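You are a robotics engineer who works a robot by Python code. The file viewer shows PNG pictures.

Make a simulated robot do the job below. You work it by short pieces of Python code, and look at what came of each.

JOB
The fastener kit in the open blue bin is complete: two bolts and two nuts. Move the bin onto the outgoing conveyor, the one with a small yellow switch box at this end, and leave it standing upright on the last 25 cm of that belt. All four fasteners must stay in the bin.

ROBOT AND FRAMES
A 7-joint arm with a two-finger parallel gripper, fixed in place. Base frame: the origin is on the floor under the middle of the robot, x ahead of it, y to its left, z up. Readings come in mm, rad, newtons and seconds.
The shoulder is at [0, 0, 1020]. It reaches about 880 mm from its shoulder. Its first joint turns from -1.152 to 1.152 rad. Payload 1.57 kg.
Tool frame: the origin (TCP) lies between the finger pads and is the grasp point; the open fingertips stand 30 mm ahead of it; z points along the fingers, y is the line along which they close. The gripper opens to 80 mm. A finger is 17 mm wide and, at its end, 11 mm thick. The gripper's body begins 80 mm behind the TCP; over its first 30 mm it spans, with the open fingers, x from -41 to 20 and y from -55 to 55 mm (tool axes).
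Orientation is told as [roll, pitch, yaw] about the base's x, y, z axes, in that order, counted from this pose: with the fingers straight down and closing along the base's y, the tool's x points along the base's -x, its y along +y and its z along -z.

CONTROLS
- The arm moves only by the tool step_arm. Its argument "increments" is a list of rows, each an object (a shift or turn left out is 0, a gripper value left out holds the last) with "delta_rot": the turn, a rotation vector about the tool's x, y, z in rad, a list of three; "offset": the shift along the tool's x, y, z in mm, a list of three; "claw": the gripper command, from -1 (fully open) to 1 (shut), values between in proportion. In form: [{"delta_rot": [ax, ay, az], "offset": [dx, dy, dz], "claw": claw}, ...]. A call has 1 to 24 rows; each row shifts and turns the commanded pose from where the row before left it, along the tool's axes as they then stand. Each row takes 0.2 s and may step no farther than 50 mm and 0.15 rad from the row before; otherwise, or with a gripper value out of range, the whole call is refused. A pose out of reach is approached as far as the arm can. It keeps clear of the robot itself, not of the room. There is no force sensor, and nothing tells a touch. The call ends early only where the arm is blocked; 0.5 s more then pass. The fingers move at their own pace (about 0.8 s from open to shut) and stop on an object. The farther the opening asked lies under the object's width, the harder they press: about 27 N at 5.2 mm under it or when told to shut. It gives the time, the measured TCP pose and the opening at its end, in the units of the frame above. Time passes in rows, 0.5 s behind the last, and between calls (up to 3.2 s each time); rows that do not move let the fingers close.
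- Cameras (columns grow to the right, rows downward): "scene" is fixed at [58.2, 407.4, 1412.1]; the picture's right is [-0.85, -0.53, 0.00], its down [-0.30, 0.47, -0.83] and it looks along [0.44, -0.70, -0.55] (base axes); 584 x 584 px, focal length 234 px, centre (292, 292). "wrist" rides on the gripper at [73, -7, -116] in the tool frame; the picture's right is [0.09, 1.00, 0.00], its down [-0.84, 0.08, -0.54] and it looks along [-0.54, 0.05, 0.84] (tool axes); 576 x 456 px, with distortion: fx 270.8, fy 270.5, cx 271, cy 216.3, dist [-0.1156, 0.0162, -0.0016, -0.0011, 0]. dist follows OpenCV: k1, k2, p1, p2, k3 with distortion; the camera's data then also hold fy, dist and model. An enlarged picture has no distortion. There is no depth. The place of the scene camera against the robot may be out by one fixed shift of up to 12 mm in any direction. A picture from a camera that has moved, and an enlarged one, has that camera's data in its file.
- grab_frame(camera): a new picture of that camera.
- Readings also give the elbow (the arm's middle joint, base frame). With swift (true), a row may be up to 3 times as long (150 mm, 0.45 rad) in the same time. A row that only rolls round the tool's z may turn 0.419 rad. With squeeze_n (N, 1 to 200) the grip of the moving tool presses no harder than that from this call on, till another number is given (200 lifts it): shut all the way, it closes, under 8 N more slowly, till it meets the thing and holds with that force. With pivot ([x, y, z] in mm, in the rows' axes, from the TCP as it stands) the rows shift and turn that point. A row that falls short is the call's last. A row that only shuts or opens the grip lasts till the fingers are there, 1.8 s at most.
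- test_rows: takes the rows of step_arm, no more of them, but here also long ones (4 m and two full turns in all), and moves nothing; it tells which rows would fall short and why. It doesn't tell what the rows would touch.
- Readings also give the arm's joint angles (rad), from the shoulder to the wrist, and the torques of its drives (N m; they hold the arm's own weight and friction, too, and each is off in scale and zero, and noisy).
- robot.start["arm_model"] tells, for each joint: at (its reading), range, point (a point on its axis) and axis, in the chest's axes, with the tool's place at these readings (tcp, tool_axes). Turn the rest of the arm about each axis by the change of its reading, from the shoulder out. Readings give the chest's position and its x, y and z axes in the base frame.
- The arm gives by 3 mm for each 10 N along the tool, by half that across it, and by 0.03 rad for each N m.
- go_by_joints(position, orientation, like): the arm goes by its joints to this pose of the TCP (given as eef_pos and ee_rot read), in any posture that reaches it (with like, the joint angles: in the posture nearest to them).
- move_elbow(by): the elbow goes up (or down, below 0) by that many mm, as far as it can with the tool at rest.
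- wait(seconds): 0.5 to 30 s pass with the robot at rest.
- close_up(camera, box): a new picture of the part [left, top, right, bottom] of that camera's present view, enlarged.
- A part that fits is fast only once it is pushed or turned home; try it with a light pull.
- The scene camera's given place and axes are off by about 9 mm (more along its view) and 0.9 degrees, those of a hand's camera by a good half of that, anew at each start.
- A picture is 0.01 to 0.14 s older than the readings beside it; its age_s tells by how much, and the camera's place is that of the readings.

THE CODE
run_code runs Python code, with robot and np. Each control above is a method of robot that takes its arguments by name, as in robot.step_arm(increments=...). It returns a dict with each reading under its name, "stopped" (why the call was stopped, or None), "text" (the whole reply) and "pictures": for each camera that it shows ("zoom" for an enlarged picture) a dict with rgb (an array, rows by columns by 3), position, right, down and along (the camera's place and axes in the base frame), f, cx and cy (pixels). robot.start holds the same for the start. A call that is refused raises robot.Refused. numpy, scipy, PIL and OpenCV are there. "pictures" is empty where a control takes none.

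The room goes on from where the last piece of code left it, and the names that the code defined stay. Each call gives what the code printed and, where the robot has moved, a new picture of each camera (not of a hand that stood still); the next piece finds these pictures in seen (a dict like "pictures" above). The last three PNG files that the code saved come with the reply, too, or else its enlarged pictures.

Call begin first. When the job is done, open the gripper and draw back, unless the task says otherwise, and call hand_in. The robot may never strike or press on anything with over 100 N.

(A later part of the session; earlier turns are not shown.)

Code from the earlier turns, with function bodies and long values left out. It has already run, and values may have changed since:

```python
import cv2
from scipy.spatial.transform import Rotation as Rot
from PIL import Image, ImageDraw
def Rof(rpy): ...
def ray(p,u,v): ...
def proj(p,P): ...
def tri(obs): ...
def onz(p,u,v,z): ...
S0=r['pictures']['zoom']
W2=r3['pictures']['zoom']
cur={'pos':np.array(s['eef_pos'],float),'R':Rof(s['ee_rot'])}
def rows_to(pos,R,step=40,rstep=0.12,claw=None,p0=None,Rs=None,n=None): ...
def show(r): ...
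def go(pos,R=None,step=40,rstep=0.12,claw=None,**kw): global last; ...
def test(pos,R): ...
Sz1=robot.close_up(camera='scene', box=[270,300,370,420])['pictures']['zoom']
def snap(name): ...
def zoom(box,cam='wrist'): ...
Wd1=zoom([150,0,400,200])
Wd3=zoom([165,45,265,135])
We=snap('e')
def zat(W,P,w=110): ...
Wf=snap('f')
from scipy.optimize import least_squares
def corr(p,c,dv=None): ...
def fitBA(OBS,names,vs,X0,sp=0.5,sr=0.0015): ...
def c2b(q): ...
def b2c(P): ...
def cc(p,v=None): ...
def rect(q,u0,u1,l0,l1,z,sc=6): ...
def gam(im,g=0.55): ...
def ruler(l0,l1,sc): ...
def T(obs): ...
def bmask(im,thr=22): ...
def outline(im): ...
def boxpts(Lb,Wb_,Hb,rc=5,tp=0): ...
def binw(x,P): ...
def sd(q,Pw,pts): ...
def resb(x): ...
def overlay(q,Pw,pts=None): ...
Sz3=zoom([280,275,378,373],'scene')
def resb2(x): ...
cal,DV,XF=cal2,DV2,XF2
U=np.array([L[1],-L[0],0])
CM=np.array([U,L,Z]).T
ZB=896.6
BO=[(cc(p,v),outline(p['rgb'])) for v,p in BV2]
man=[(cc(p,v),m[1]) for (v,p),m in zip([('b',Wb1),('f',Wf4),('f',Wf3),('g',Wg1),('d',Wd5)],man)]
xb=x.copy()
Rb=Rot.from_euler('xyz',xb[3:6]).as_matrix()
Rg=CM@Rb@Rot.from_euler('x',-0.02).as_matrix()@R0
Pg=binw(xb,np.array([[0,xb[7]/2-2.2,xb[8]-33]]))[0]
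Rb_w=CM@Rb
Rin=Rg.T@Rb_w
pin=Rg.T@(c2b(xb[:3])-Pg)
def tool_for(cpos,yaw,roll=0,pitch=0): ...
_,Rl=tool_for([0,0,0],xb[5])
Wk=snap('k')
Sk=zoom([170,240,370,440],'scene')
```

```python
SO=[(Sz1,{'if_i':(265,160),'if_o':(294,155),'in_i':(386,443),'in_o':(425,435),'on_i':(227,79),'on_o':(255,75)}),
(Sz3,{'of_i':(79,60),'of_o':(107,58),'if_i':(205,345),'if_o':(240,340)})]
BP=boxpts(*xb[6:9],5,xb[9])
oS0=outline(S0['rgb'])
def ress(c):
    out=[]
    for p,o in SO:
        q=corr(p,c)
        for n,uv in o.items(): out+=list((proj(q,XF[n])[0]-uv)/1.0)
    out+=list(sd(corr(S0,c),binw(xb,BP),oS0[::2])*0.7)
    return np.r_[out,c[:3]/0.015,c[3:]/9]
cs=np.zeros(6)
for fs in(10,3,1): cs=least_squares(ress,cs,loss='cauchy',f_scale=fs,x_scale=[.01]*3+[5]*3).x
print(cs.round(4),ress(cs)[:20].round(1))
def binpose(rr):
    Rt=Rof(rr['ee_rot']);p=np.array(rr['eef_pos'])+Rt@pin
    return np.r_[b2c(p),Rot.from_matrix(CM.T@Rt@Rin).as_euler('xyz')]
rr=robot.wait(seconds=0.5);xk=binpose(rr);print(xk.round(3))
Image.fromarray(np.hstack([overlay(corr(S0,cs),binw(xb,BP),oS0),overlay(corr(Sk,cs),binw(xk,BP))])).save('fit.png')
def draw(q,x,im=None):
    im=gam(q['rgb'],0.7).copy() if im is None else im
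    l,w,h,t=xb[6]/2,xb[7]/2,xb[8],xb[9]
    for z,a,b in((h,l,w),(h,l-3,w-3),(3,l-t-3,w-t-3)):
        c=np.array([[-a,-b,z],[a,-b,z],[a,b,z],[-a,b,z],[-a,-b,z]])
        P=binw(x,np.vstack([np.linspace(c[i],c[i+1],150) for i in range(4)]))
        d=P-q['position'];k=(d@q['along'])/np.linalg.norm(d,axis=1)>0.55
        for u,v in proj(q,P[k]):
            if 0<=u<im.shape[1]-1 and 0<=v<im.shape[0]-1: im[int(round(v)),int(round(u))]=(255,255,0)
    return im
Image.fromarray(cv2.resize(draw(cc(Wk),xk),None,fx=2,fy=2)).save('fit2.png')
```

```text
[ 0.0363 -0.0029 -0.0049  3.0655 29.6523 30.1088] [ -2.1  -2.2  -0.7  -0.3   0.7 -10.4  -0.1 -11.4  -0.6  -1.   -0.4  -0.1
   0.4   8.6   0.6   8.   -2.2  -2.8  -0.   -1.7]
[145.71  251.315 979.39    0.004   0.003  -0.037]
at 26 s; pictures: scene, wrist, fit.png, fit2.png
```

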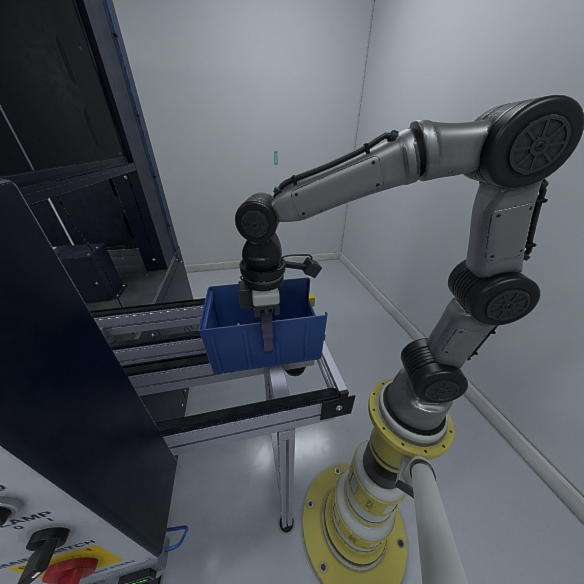

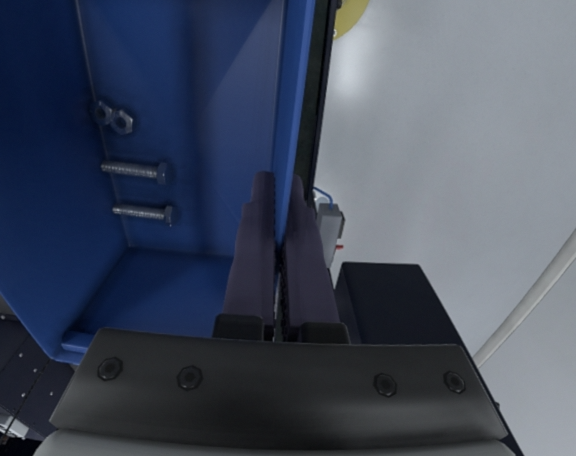

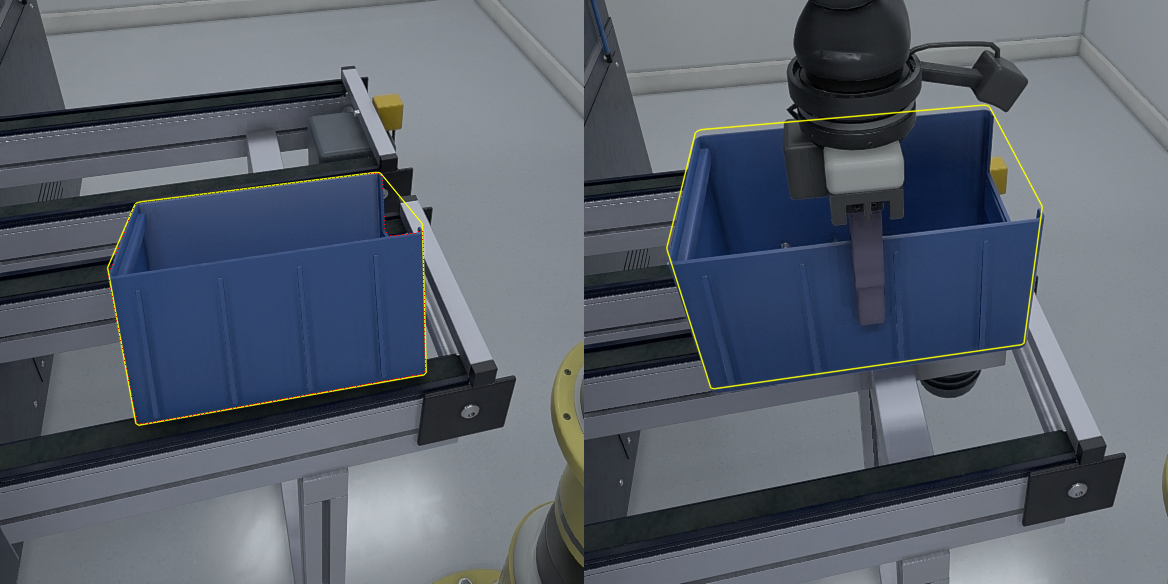

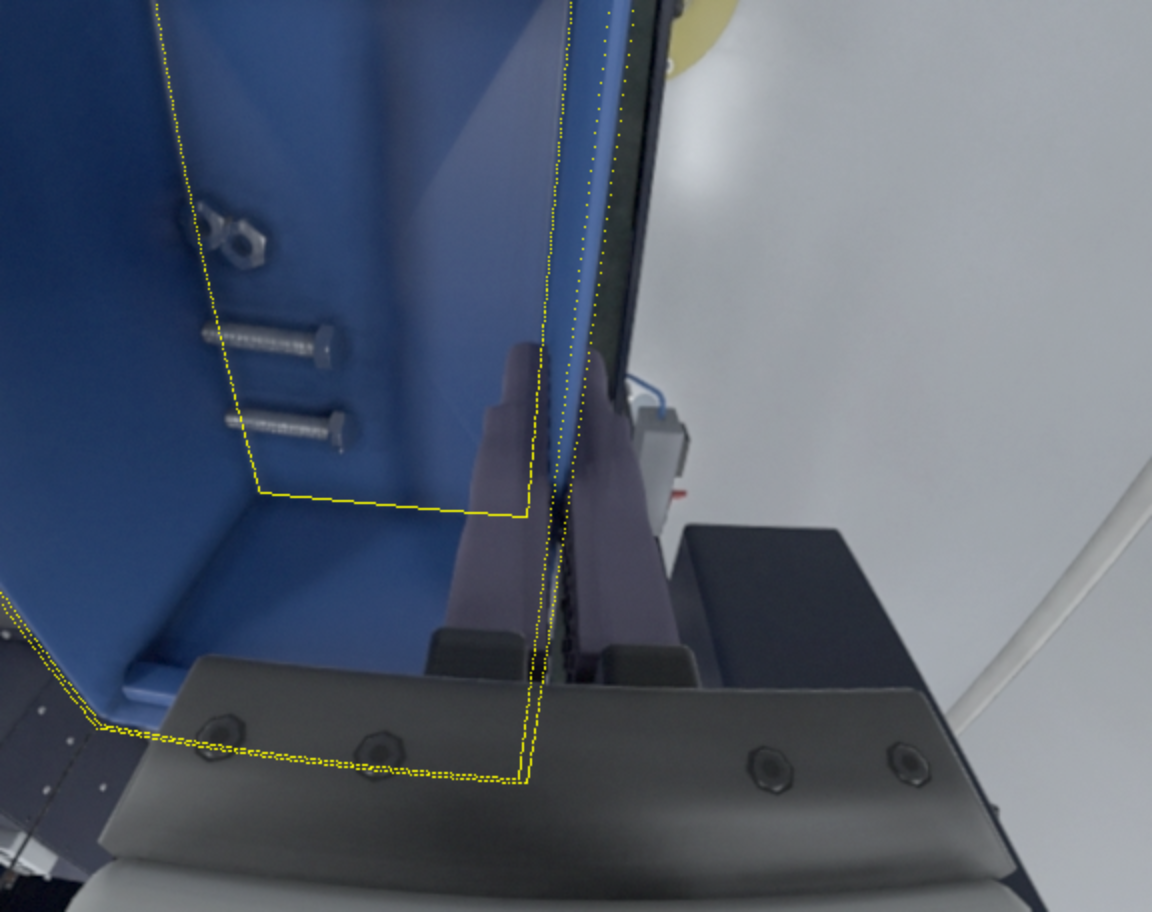

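```python
def ress0(c):
    out=[]
    for p,o in SO:
        q=corr(p,c)
        for n,uv in o.items(): out+=list((proj(q,XF[n])[0]-uv)/1.0)
    return np.r_[out,c[:3]/0.015,c[3:]/9]
cs0=least_squares(ress0,np.zeros(6),x_scale=[.01]*3+[5]*3).x
print(cs0.round(4),ress0(cs0)[:20].round(1))
oSk=outline(Sk['rgb'])
Image.fromarray(np.hstack([overlay(corr(S0,cs0),binw(xb,BP),oS0),overlay(corr(Sk,cs0),binw(xk,BP),oSk)])).save('fit.png')
def boxpts2(Lb,Wb_,Hb,tx,ty,rc=5,bev=2):
    P=[]
    for sx in(-1,1):
        for sy in(-1,1):
            for a in np.linspace(0,np.pi/2,4):
                for z,k,b in((0,1,bev),(bev,1,0),(Hb,0,0)):
                    P.append([sx*(Lb/2-k*tx-rc+(rc-b)*np.cos(a)),sy*(Wb_/2-k*ty-rc+(rc-b)*np.sin(a)),z])
    return np.array(P)
def resj(y):
    x=y[:11];c=y[11:17];d=y[17:23]
    B=boxpts2(*x[6:11]);Pw=binw(x,B)
    out=[sd(q,Pw,pts[::3]) for q,pts in BO]+[sd(q,Pw,pts)-0.5 for q,pts in man]*3
    out+=[sd(corr(S0,c),Pw,oS0[::2]),sd(corr(Sk,c),binw(xk+d,B),oSk[::2])]
    return np.concatenate(out+[ress0(c)]*4)
y=np.r_[xb,xb[9],cs0,np.zeros(6)]
for fs in(4,1.5,0.8): y=least_squares(resj,y,loss='cauchy',f_scale=fs,x_scale=[1,1,1,.01,.01,.01,1,1,1,1,1,.01,.01,.01,5,5,5,1,1,1,.01,.01,.01]).x
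print(y[:11].round(3),y[11:17].round(4),y[17:].round(3),ress0(y[11:17])[:20].round(1))
B2=boxpts2(*y[6:11])
Image.fromarray(np.hstack([overlay(corr(S0,y[11:17]),binw(y,B2),oS0),overlay(corr(Sk,y[11:17]),binw(xk+y[17:],B2),oSk)])).save('fit2.png')
```

```text
[ 0.0005 -0.0016 -0.      1.8438  2.8598 30.5778] [-1.2  0.6  0.   2.1  0.9 -0.2 -0.4 -1.6  0.  -1.3  0.2 -0.8  0.2  0.2
  0.5 -0.8 -1.2  0.5  0.9  1.2]
[145.599 291.19  877.242   0.388   0.011  -0.032 234.598 150.129 123.61
   3.689   2.852] [ 0.0124  0.0021 -0.0128 -1.0884 13.3745 35.4584] [-0.773 -0.432  1.491  0.013  0.008  0.002] [-1.9 -0.5 -0.5  1.4  0.3 -0.2 -0.5 -1.2 -0.5 -2.2 -0.1 -1.3  0.3  0.2
  0.7 -0.3 -2.1 -0.8  0.3  0.4]
at 26 s; pictures: fit.png, fit2.png
```

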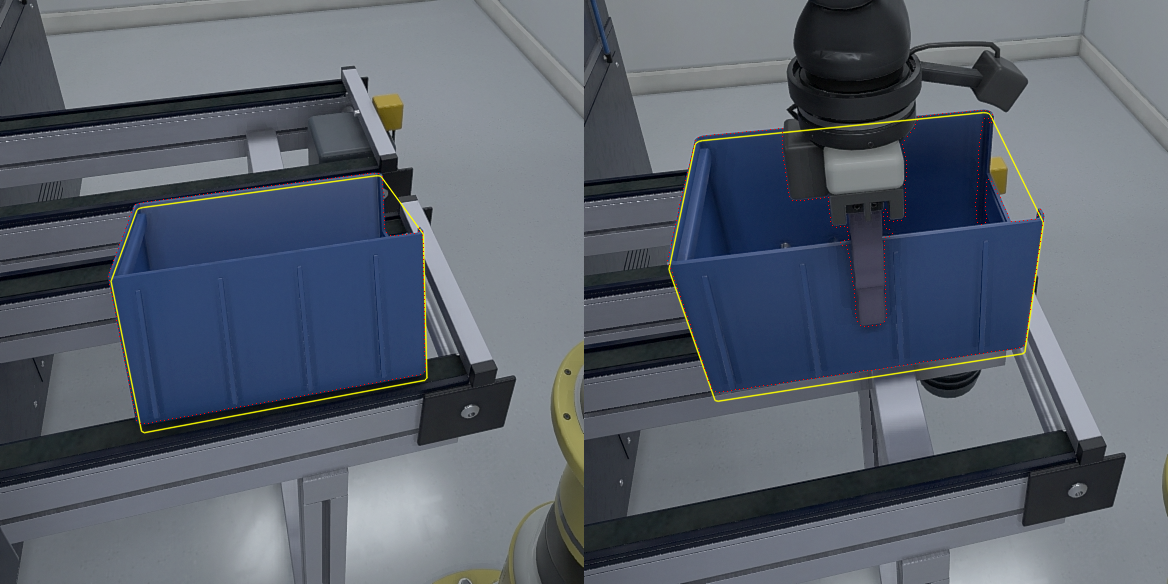

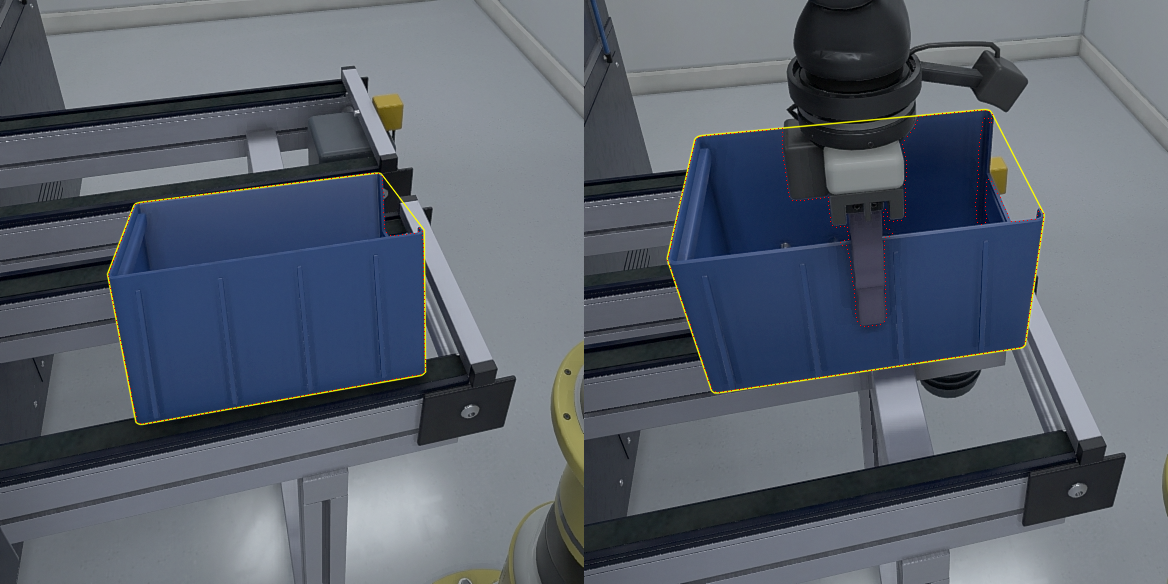

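```python
yj=y.copy();cs=y[11:17].copy()
print('plunger',T([('d',Wd3,491,305),('a',W2,243,258),('f',Wf,183,154.5),('e',We,331,169.5)]))
print('gearbox',T([('d',Wd1,190,320),('a',W2,283,338)]),T([('d',Wd1,311,324),('a',W2,351,266)]))
# in-hand pose from the joint fit
xk2=xk+y[17:];Rt=Rof(rr['ee_rot']);pt=np.array(rr['eef_pos'])
Rin=Rt.T@CM@Rot.from_euler('xyz',xk2[3:6]).as_matrix();pin=Rt.T@(c2b(xk2[:3])-pt)
Rin=Rin@Rot.from_rotvec(-0.4*y[20:23]).as_matrix()   # average with the wrist view
print(pin,binpose(rr).round(3))
YAW=-0.14
P1,R1=tool_for([135,0,ZB+80],YAW);print(P1)
test(P1,R1)
r=go(P1,R1,step=18,rstep=0.03)
rr=robot.wait(seconds=0.5);print(binpose(rr).round(3))
Sl=zoom([200,230,340,370],'scene')
```

```text
plunger (array([  5.3,  -0.2, 911. ]), [1.4, 0.2, 0.5, 1.1])
gearbox (array([ 57.5, -42.7, 877.1]), [0.2, 0.2]) (array([ 56.2,  42.3, 879.5]), [0.2, 0.2])
[  0.76060102 -71.77061837  94.28246455] [144.937 250.883 980.881   0.012   0.008  -0.036]
[ 456.50397726  -39.53693339 1068.85479675]
every row is in reach
{'time_s': 29.3, 'eef_pos': [454.9, -40.3, 1067.5], 'ee_rot': [-0.024, -0.011, 0.643], 'finger_gap': 3.0, 'joint angles': [0.08, 0.291, 0.201, 1.374, -0.012, 1.253, -0.721], 'joint torques': [-0.27, -10.97, -9.88, -5.83, -0.45, -0.37, 0.07], 'elbow': [163.0, -12.3, 1345.6], 'stopped': None}
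[134.026   1.15  974.864   0.004  -0.006  -0.141]
at 30 s; pictures: scene, wrist, 097_zoom.png
```

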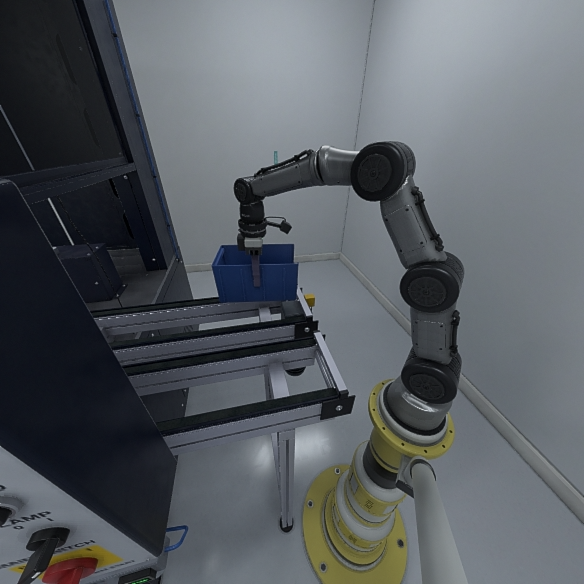

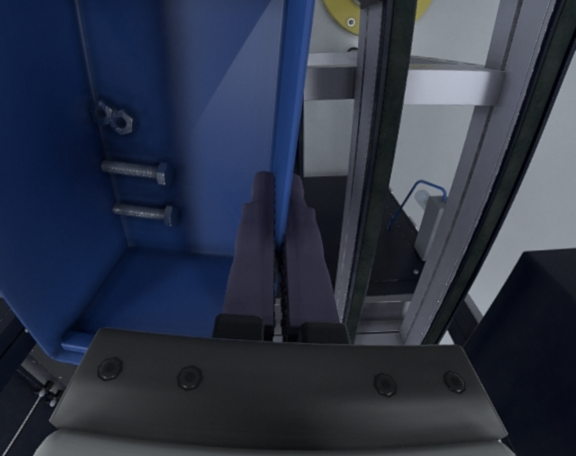

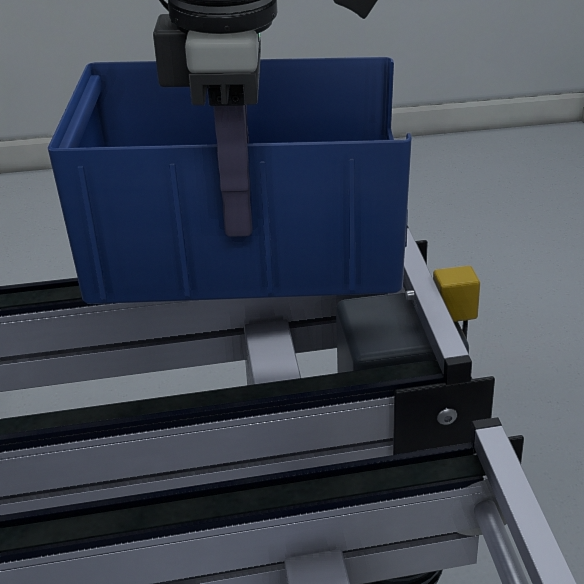

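```python
def servo(cpos,yaw,step=10,it=2):
    global rr
    Pd,Rd=tool_for(cpos,yaw)
    for i in range(it):
        if i==0:
            Pm=np.array(rr['eef_pos']);Rm=Rof(rr['ee_rot'])
        Pc=cur['pos']+(Pd-Pm);Rc=Rd@Rm.T@cur['R']
        go(Pc,Rc,step=step,rstep=0.03)
        rr=robot.wait(seconds=0.5);Pm=np.array(rr['eef_pos']);Rm=Rof(rr['ee_rot'])
        print('bin',binpose(rr).round(3))
servo([131,0,ZB+35],YAW,it=1)
servo([130,0,ZB+12],YAW,step=6,it=2)
Sm=zoom([212,262,322,372],'scene');Wm=snap('m')
def lines(q,im):
    for l,z,col in[(-93.6,3.5,(255,0,0)),(93.6,3.5,(255,0,0)),(-72.3,0,(0,255,0)),(72.3,0,(0,255,0))]:
        P=c2b(np.c_[np.linspace(0,400,120),np.full(120,l),np.full(120,ZB+z)])
        for u,v in proj(q,P):
            if 0<=u<im.shape[1]-1 and 0<=v<im.shape[0]-1: im[int(round(v)),int(round(u))]=col
    return im
q=corr(Sm,cs)
Image.fromarray(np.hstack([gam(Sm['rgb'],0.7),lines(q,overlay(q,binw(binpose(rr),B2)))])).save('fit.png')
Image.fromarray(cv2.resize(lines(cc(Wm),gam(Wm['rgb'],0.7)),None,fx=2,fy=2)).save('fit2.png')
```

```text
{'time_s': 31.2, 'eef_pos': [454.5, -42.4, 1026.8], 'ee_rot': [-0.027, -0.004, 0.647], 'finger_gap': 3.0, 'joint angles': [0.084, 0.291, 0.26, 1.44, -0.021, 1.129, -0.719], 'joint torques': [-0.04, -11.47, -10.11, -5.8, -0.38, -0.19, 0.06], 'elbow': [172.7, -12.8, 1338.1], 'stopped': None}
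bin [131.801  -0.631 934.787   0.001   0.001  -0.137]
{'time_s': 33.1, 'eef_pos': [453.3, -41.2, 998.7], 'ee_rot': [-0.027, -0.004, 0.647], 'finger_gap': 3.0, 'joint angles': [0.082, 0.3, 0.295, 1.468, -0.021, 1.056, -0.717], 'joint torques': [0.02, -11.4, -10.05, -5.57, -0.36, -0.22, 0.05], 'elbow': [183.7, -16.5, 1334.8], 'stopped': None}
bin [131.73    0.995 906.687   0.001   0.001  -0.137]
{'time_s': 34.0, 'eef_pos': [454.4, -44.3, 1001.6], 'ee_rot': [-0.036, 0.001, 0.637], 'finger_gap': 3.0, 'joint angles': [0.084, 0.298, 0.293, 1.468, -0.03, 1.058, -0.705], 'joint torques': [-0.18, -11.61, -9.97, -5.11, -0.31, -0.31, 0.02], 'elbow': [178.6, -16.8, 1334.9], 'stopped': None}
bin [129.145  -2.192 909.863  -0.008   0.006  -0.147]
at 35 s; pictures: scene, wrist, fit.png, fit2.png
```

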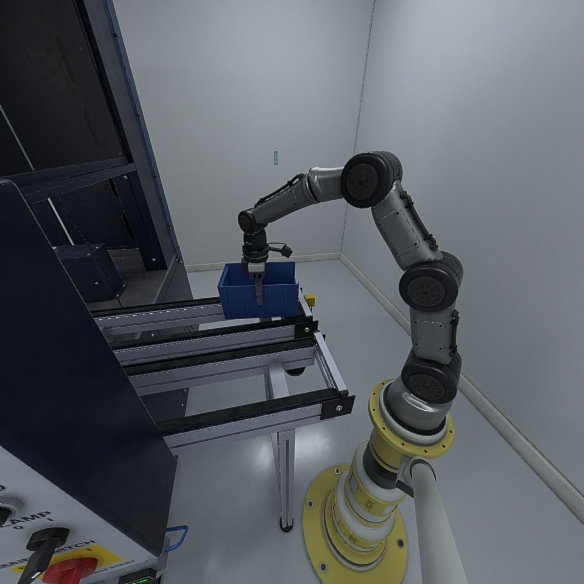

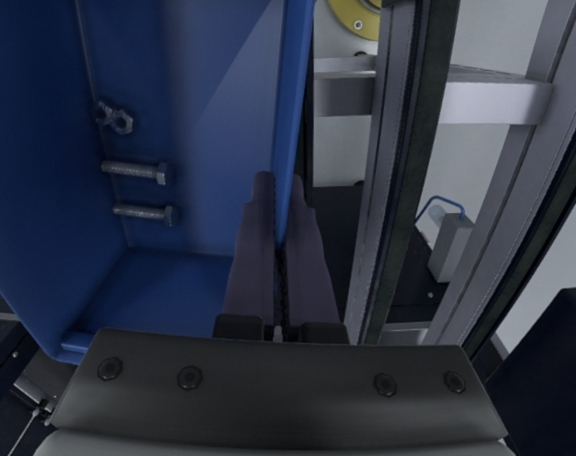

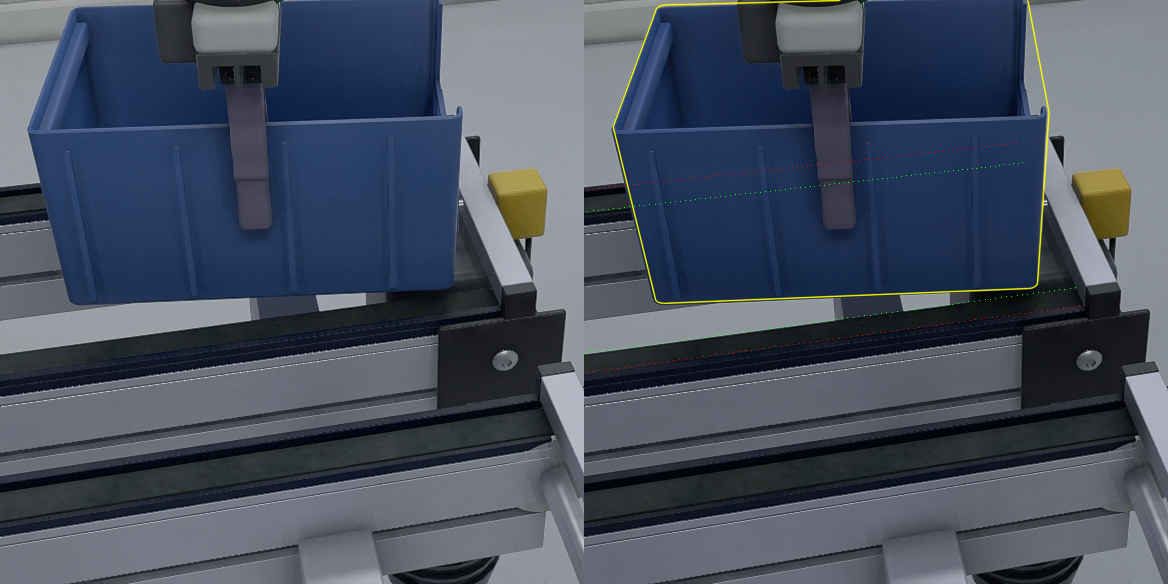

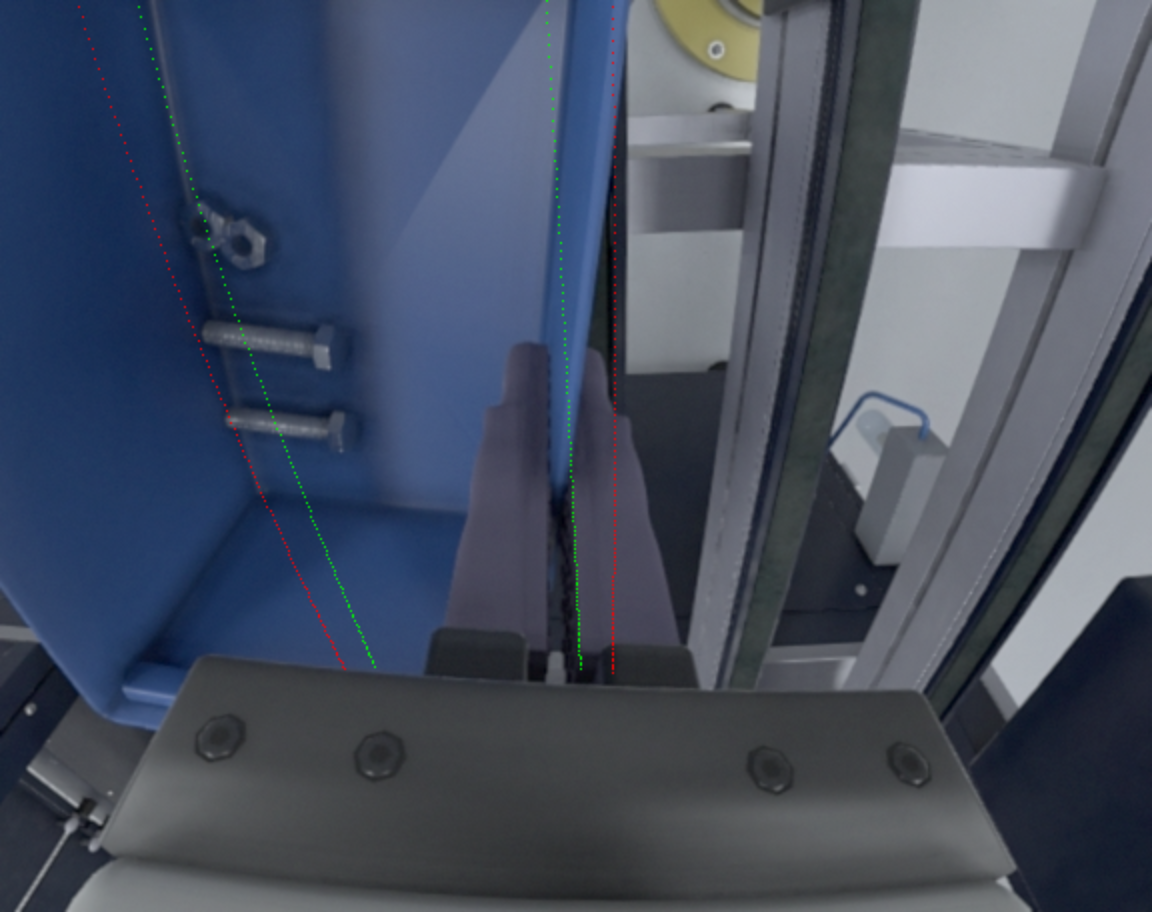

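```python
def nudge(d,rv=(0,0,0),step=2.5):
    global rr
    go(cur['pos']+CM@np.array(d,float),Rot.from_rotvec(CM@np.array(rv,float)).as_matrix()@cur['R'],step=step)
    rr=robot.wait(seconds=0.5);print('  bin',binpose(rr).round(3),'cmd-meas',(CM.T@(cur['pos']-rr['eef_pos'])).round(1),rr['joint torques'])
nudge([0,0.8,-7],[0.004,-0.002,0.003])
nudge([0,0,-3])
Sn=zoom([212,262,322,372],'scene')
```

```text
{'time_s': 35.4, 'eef_pos': [452.4, -42.8, 994.1], 'ee_rot': [-0.023, -0.008, 0.636], 'finger_gap': 3.0, 'joint angles': [0.093, 0.298, 0.305, 1.478, -0.012, 1.038, -0.721], 'joint torques': [0.03, -11.54, -9.98, -5.33, -0.35, -0.31, 0.07], 'elbow': [184.7, -17.2, 1332.0], 'stopped': None}
  bin [129.278  -0.161 903.662  -0.      0.002  -0.142] cmd-meas [-0.2 -0.2 -2. ] [0.41, -10.78, -10.11, -5.56, -0.27, -0.28, 0.07]
{'time_s': 36.6, 'eef_pos': [453.9, -43.8, 992.0], 'ee_rot': [-0.026, -0.003, 0.642], 'finger_gap': 3.0, 'joint angles': [0.086, 0.305, 0.307, 1.477, -0.019, 1.035, -0.717], 'joint torques': [0.17, -10.89, -9.73, -5.45, -0.38, -0.34, 0.01], 'elbow': [182.0, -18.8, 1333.1], 'stopped': None}
  bin [129.947  -1.061 899.613   0.002   0.002  -0.14 ] cmd-meas [-0.7  0.9 -1.1] [0.06, -11.47, -10.04, -5.34, -0.32, -0.25, 0.04]
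at 37 s; pictures: scene, wrist, 112_zoom.png
```

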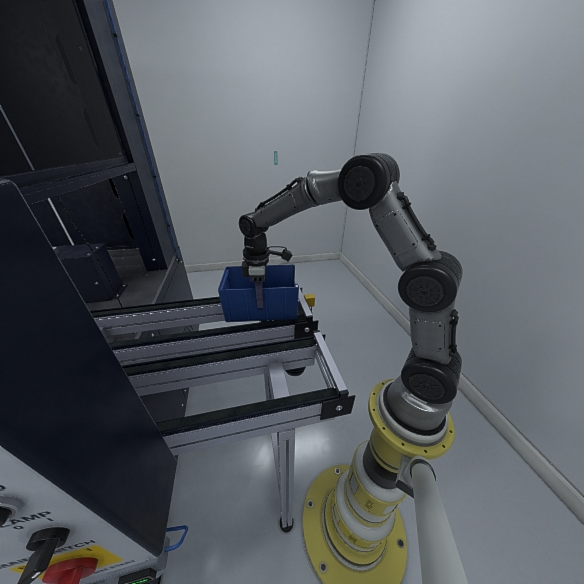

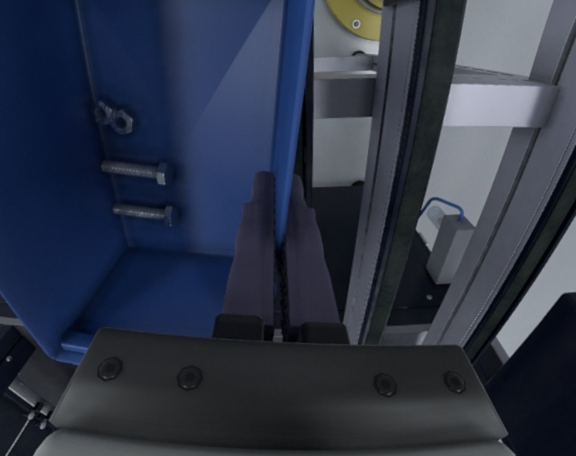

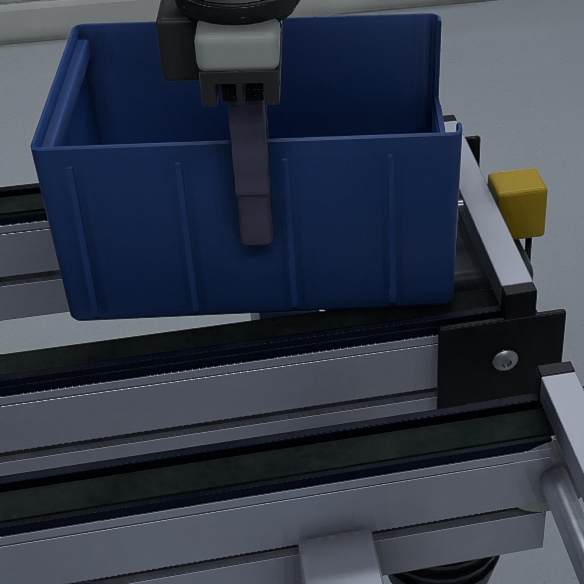

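```python
nudge([-0.5,0,-2.5])
nudge([0,0,-2.5])
Sn=zoom([212,262,322,372],'scene')
```

```text
{'time_s': 37.9, 'eef_pos': [453.0, -44.1, 989.1], 'ee_rot': [-0.027, -0.004, 0.643], 'finger_gap': 3.0, 'joint angles': [0.089, 0.302, 0.312, 1.484, -0.019, 1.023, -0.721], 'joint torques': [0.18, -11.12, -9.7, -5.28, -0.34, -0.11, 0.11], 'elbow': [181.8, -17.4, 1331.0], 'stopped': None}
  bin [129.082  -0.647 896.888   0.001   0.002  -0.141] cmd-meas [-0.5  0.4 -0.8] [0.04, -10.94, -9.69, -5.22, -0.32, -0.23, 0.05]
{'time_s': 38.7, 'eef_pos': [453.0, -44.0, 988.9], 'ee_rot': [-0.028, -0.007, 0.64], 'finger_gap': 3.0, 'joint angles': [0.087, 0.302, 0.312, 1.484, -0.021, 1.021, -0.719], 'joint torques': [-0.37, -8.75, -8.09, -4.35, -0.24, -0.12, 0.06], 'elbow': [181.8, -17.4, 1331.0], 'stopped': None}
  bin [129.355  -0.758 896.661  -0.     -0.002  -0.144] cmd-meas [-0.6  0.4 -3. ] [-0.24, -9.05, -7.29, -3.38, -0.11, -0.14, 0.03]
at 39 s; pictures: scene, wrist, 118_zoom.png
```

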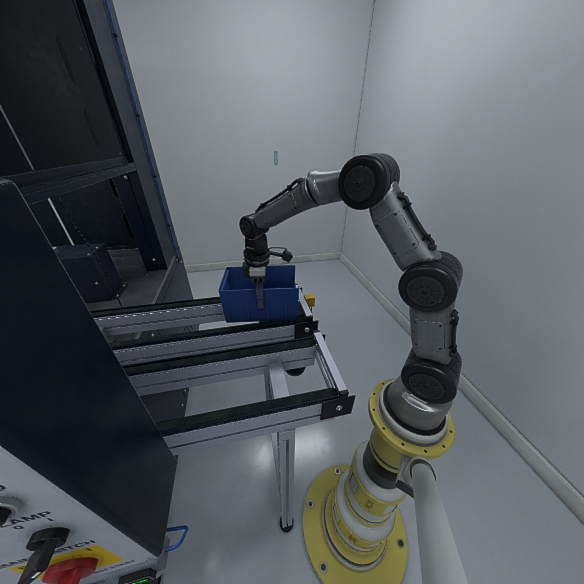

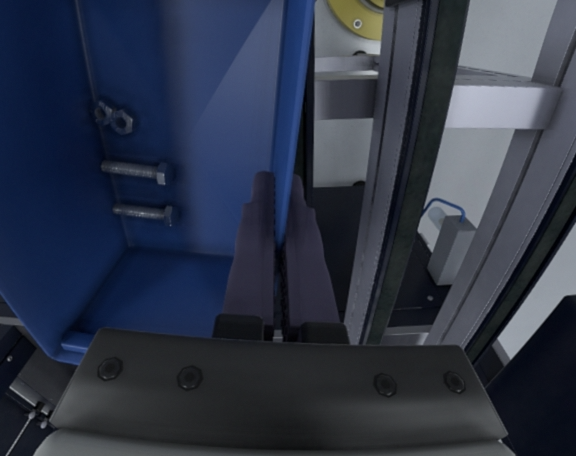

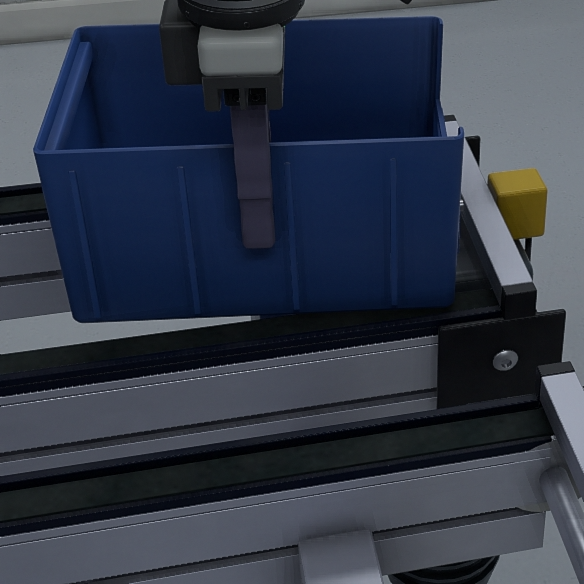

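```python
nudge([0,0,1.0])
go(cur['pos'],claw=0.75)
robot.wait(seconds=1.5)
go(cur['pos'],claw=0.3)
robot.wait(seconds=2)
Sn2=zoom([212,262,322,372],'scene')
```

```text
{'time_s': 39.8, 'eef_pos': [452.2, -43.6, 989.3], 'ee_rot': [-0.028, -0.007, 0.64], 'finger_gap': 3.0, 'joint angles': [0.086, 0.3, 0.314, 1.487, -0.021, 1.019, -0.716], 'joint torques': [0.22, -8.64, -7.82, -4.01, -0.08, 0.11, -0.05], 'elbow': [181.8, -17.4, 1331.0], 'stopped': None}
  bin [128.768   0.334 896.839   0.003   0.001  -0.144] cmd-meas [-0.2 -0.4 -2.4] [-0.1, -9.06, -7.81, -3.9, -0.25, -0.09, 0.02]
{'time_s': 40.9, 'eef_pos': [452.4, -42.1, 987.1], 'ee_rot': [-0.025, -0.004, 0.64], 'finger_gap': 9.6, 'joint angles': [0.087, 0.302, 0.314, 1.487, -0.017, 1.018, -0.719], 'joint torques': [-0.39, -9.45, -7.67, -3.74, -0.19, -0.05, 0.08], 'elbow': [181.8, -17.4, 1331.0], 'stopped': None}
{'time_s': 43.0, 'eef_pos': [452.5, -42.1, 987.3], 'ee_rot': [-0.025, -0.004, 0.64], 'finger_gap': 27.6, 'joint angles': [0.087, 0.3, 0.314, 1.487, -0.019, 1.018, -0.719], 'joint torques': [0.03, -9.1, -7.87, -3.98, -0.1, 0.02, 0.03], 'elbow': [181.8, -17.4, 1331.0], 'stopped': None}
at 45 s; pictures: scene, wrist, 126_zoom.png
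```

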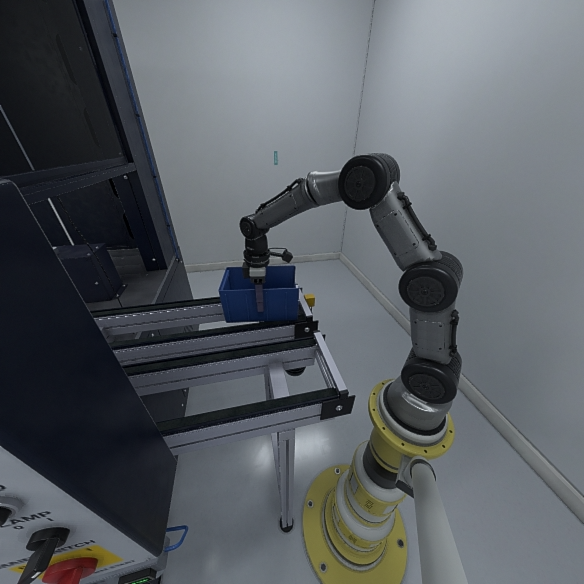

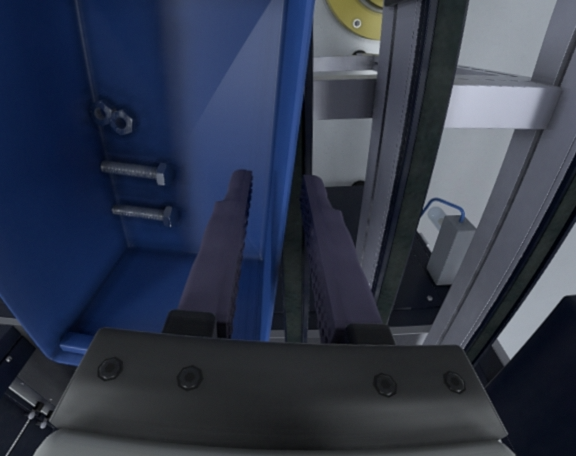

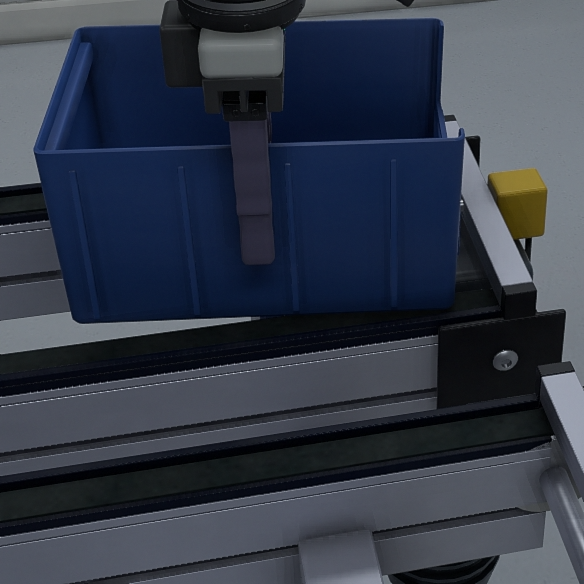

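```python
go(cur['pos'],claw=-0.2)
go(cur['pos']-cur['R'][:,2]*130,step=20)
Rv=Rof([0,0,np.arctan2(U[1],U[0])])
go(c2b([45,0,1140]),Rv,step=25,claw=-1)
robot.wait(seconds=3)
Wn=snap('n')
Wn1=zoom([150,30,400,330]);Wn2=zoom([190,40,370,150])
Sn3=zoom([212,252,322,362],'scene')
```

```text
{'time_s': 45.6, 'eef_pos': [452.5, -42.1, 987.3], 'ee_rot': [-0.025, -0.004, 0.64], 'finger_gap': 47.6, 'joint angles': [0.087, 0.3, 0.314, 1.487, -0.019, 1.018, -0.719], 'joint torques': [0.03, -9.07, -7.79, -3.97, -0.09, 0.01, 0.03], 'elbow': [181.8, -17.4, 1331.0], 'stopped': None}
{'time_s': 47.5, 'eef_pos': [448.9, -39.2, 1120.1], 'ee_rot': [-0.028, -0.005, 0.641], 'finger_gap': 47.6, 'joint angles': [0.08, 0.286, 0.14, 1.29, -0.016, 1.405, -0.719], 'joint torques': [-0.02, -8.07, -7.73, -4.63, -0.09, 0.09, 0.03], 'elbow': [155.0, -12.1, 1355.7], 'stopped': None}
{'time_s': 49.0, 'eef_pos': [438.8, -161.9, 1138.5], 'ee_rot': [0.004, 0.002, 0.787], 'finger_gap': 79.8, 'joint angles': [0.356, 0.374, 0.091, 1.152, 0.003, 1.531, -1.143], 'joint torques': [-0.42, -8.8, -7.73, -4.42, -0.17, 0.11, 0.07], 'elbow': [167.1, -61.1, 1344.7], 'stopped': None}
at 52 s; pictures: scene, wrist, 133_zoom.png, 134_zoom.png, 135_zoom.png
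```

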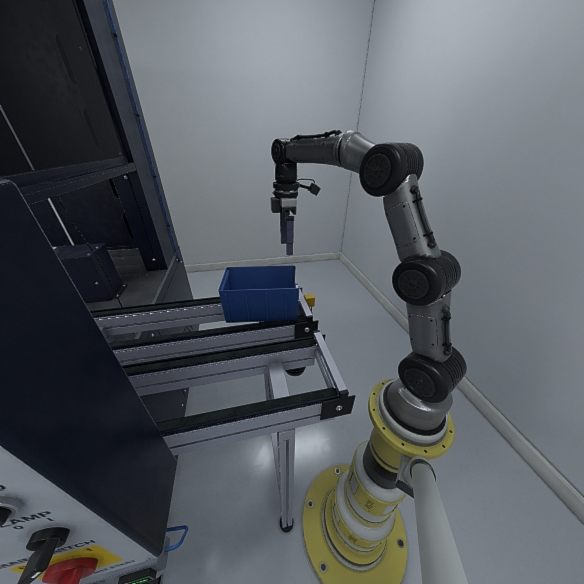

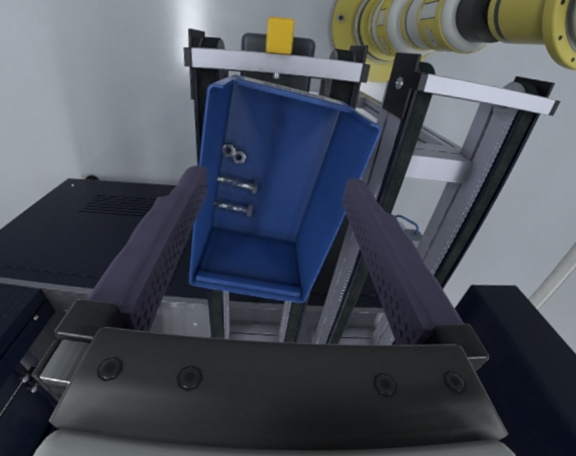

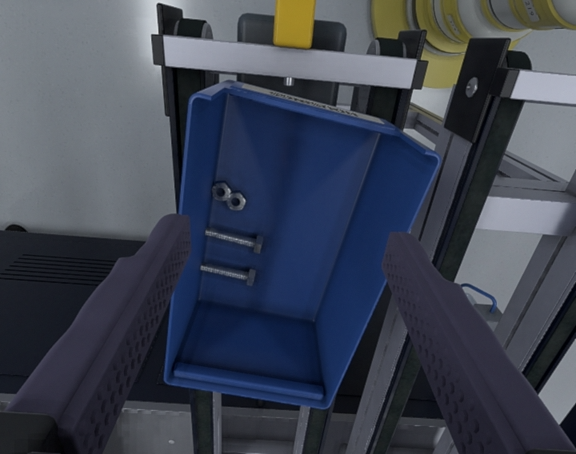

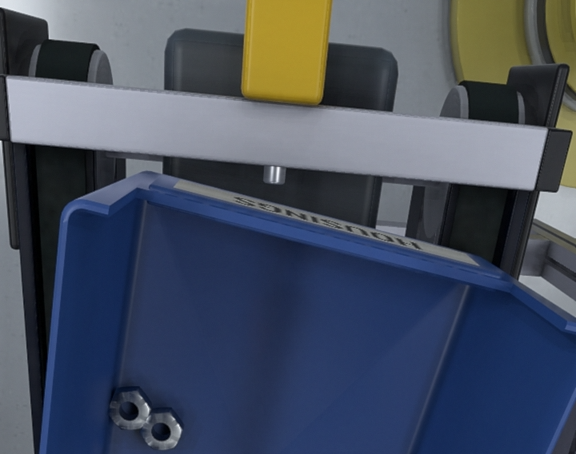

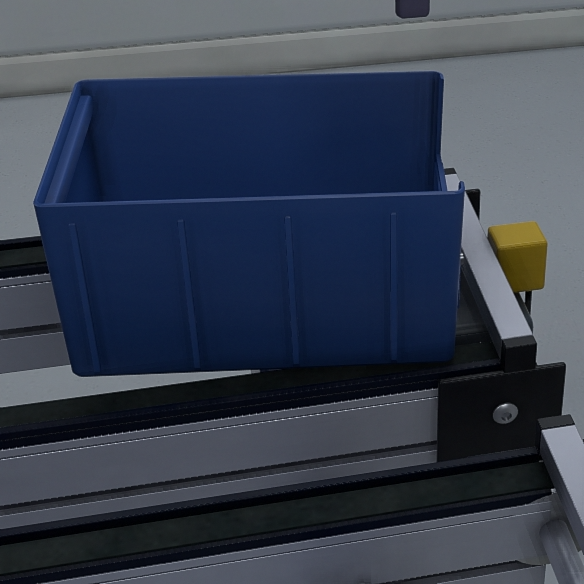

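```python
def fitpose(vw):
    O=[(q,outline(q['rgb'])) for q in vw]
    f=lambda x:np.concatenate([sd(q,binw(x,B2),p) for q,p in O])
    x=np.array([129,0,ZB,0,0,-0.143])
    for fs in(2,0.8): x=least_squares(f,x,loss='cauchy',f_scale=fs,x_scale=[1,1,1,.01,.01,.01]).x
    Q=b2c(binw(x,B2[B2[:,2]<2.1]))
    print(x.round(3),'bottom u',Q[:,0].min().round(1),Q[:,0].max().round(1),'l',Q[:,1].min().round(1),Q[:,1].max().round(1));return x
x1=fitpose([cc(Wn1),corr(Sn3,cs)])
go(c2b([20,40,1200]),Rv,step=25)
robot.wait(seconds=20)
Wo1=zoom([130,30,380,290]);So=zoom([212,252,322,362],'scene')
x2=fitpose([cc(Wo1),corr(So,cs)])
print('outline shift px',np.abs(bmask(So['rgb']).astype(int)-bmask(Sn3['rgb'])).sum(), bmask(So['rgb']).sum())
```

```text
[129.837   2.83  897.516   0.027   0.004  -0.146] bottom u 7.6 252.0 l -84.5 90.0
{'time_s': 53.2, 'eef_pos': [391.0, -153.0, 1200.5], 'ee_rot': [0.002, -0.002, 0.785], 'finger_gap': 79.8, 'joint angles': [0.374, 0.271, 0.042, 1.164, 0.002, 1.669, -1.159], 'joint torques': [0.01, -7.48, -6.84, -4.43, -0.1, 0.12, 0.02], 'elbow': [123.0, -48.2, 1365.0], 'stopped': None}
[130.01    5.373 898.996   0.038   0.004  -0.147] bottom u 7.8 252.2 l -82.0 92.6
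outline shift px 112 115997
at 73 s; pictures: scene, wrist, 139_zoom.png, 140_zoom.png
```

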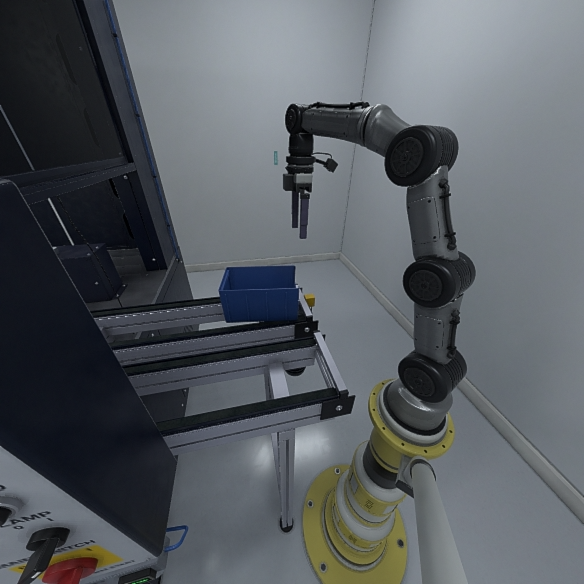

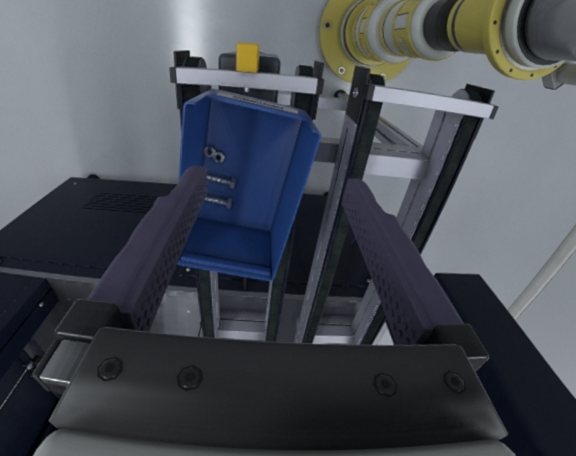

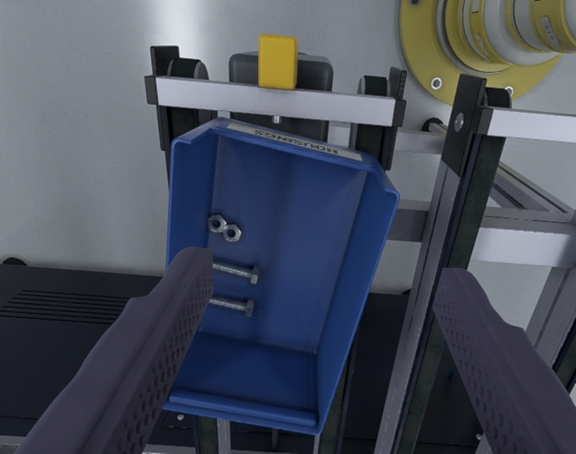

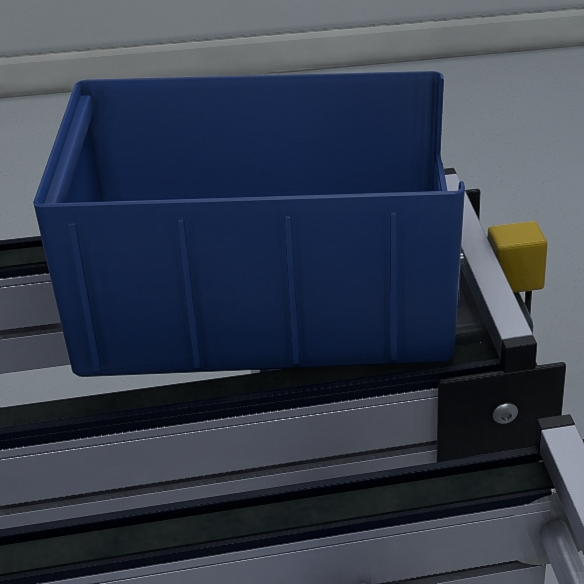

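Request:
hand_in()

```text
Handed in.
```

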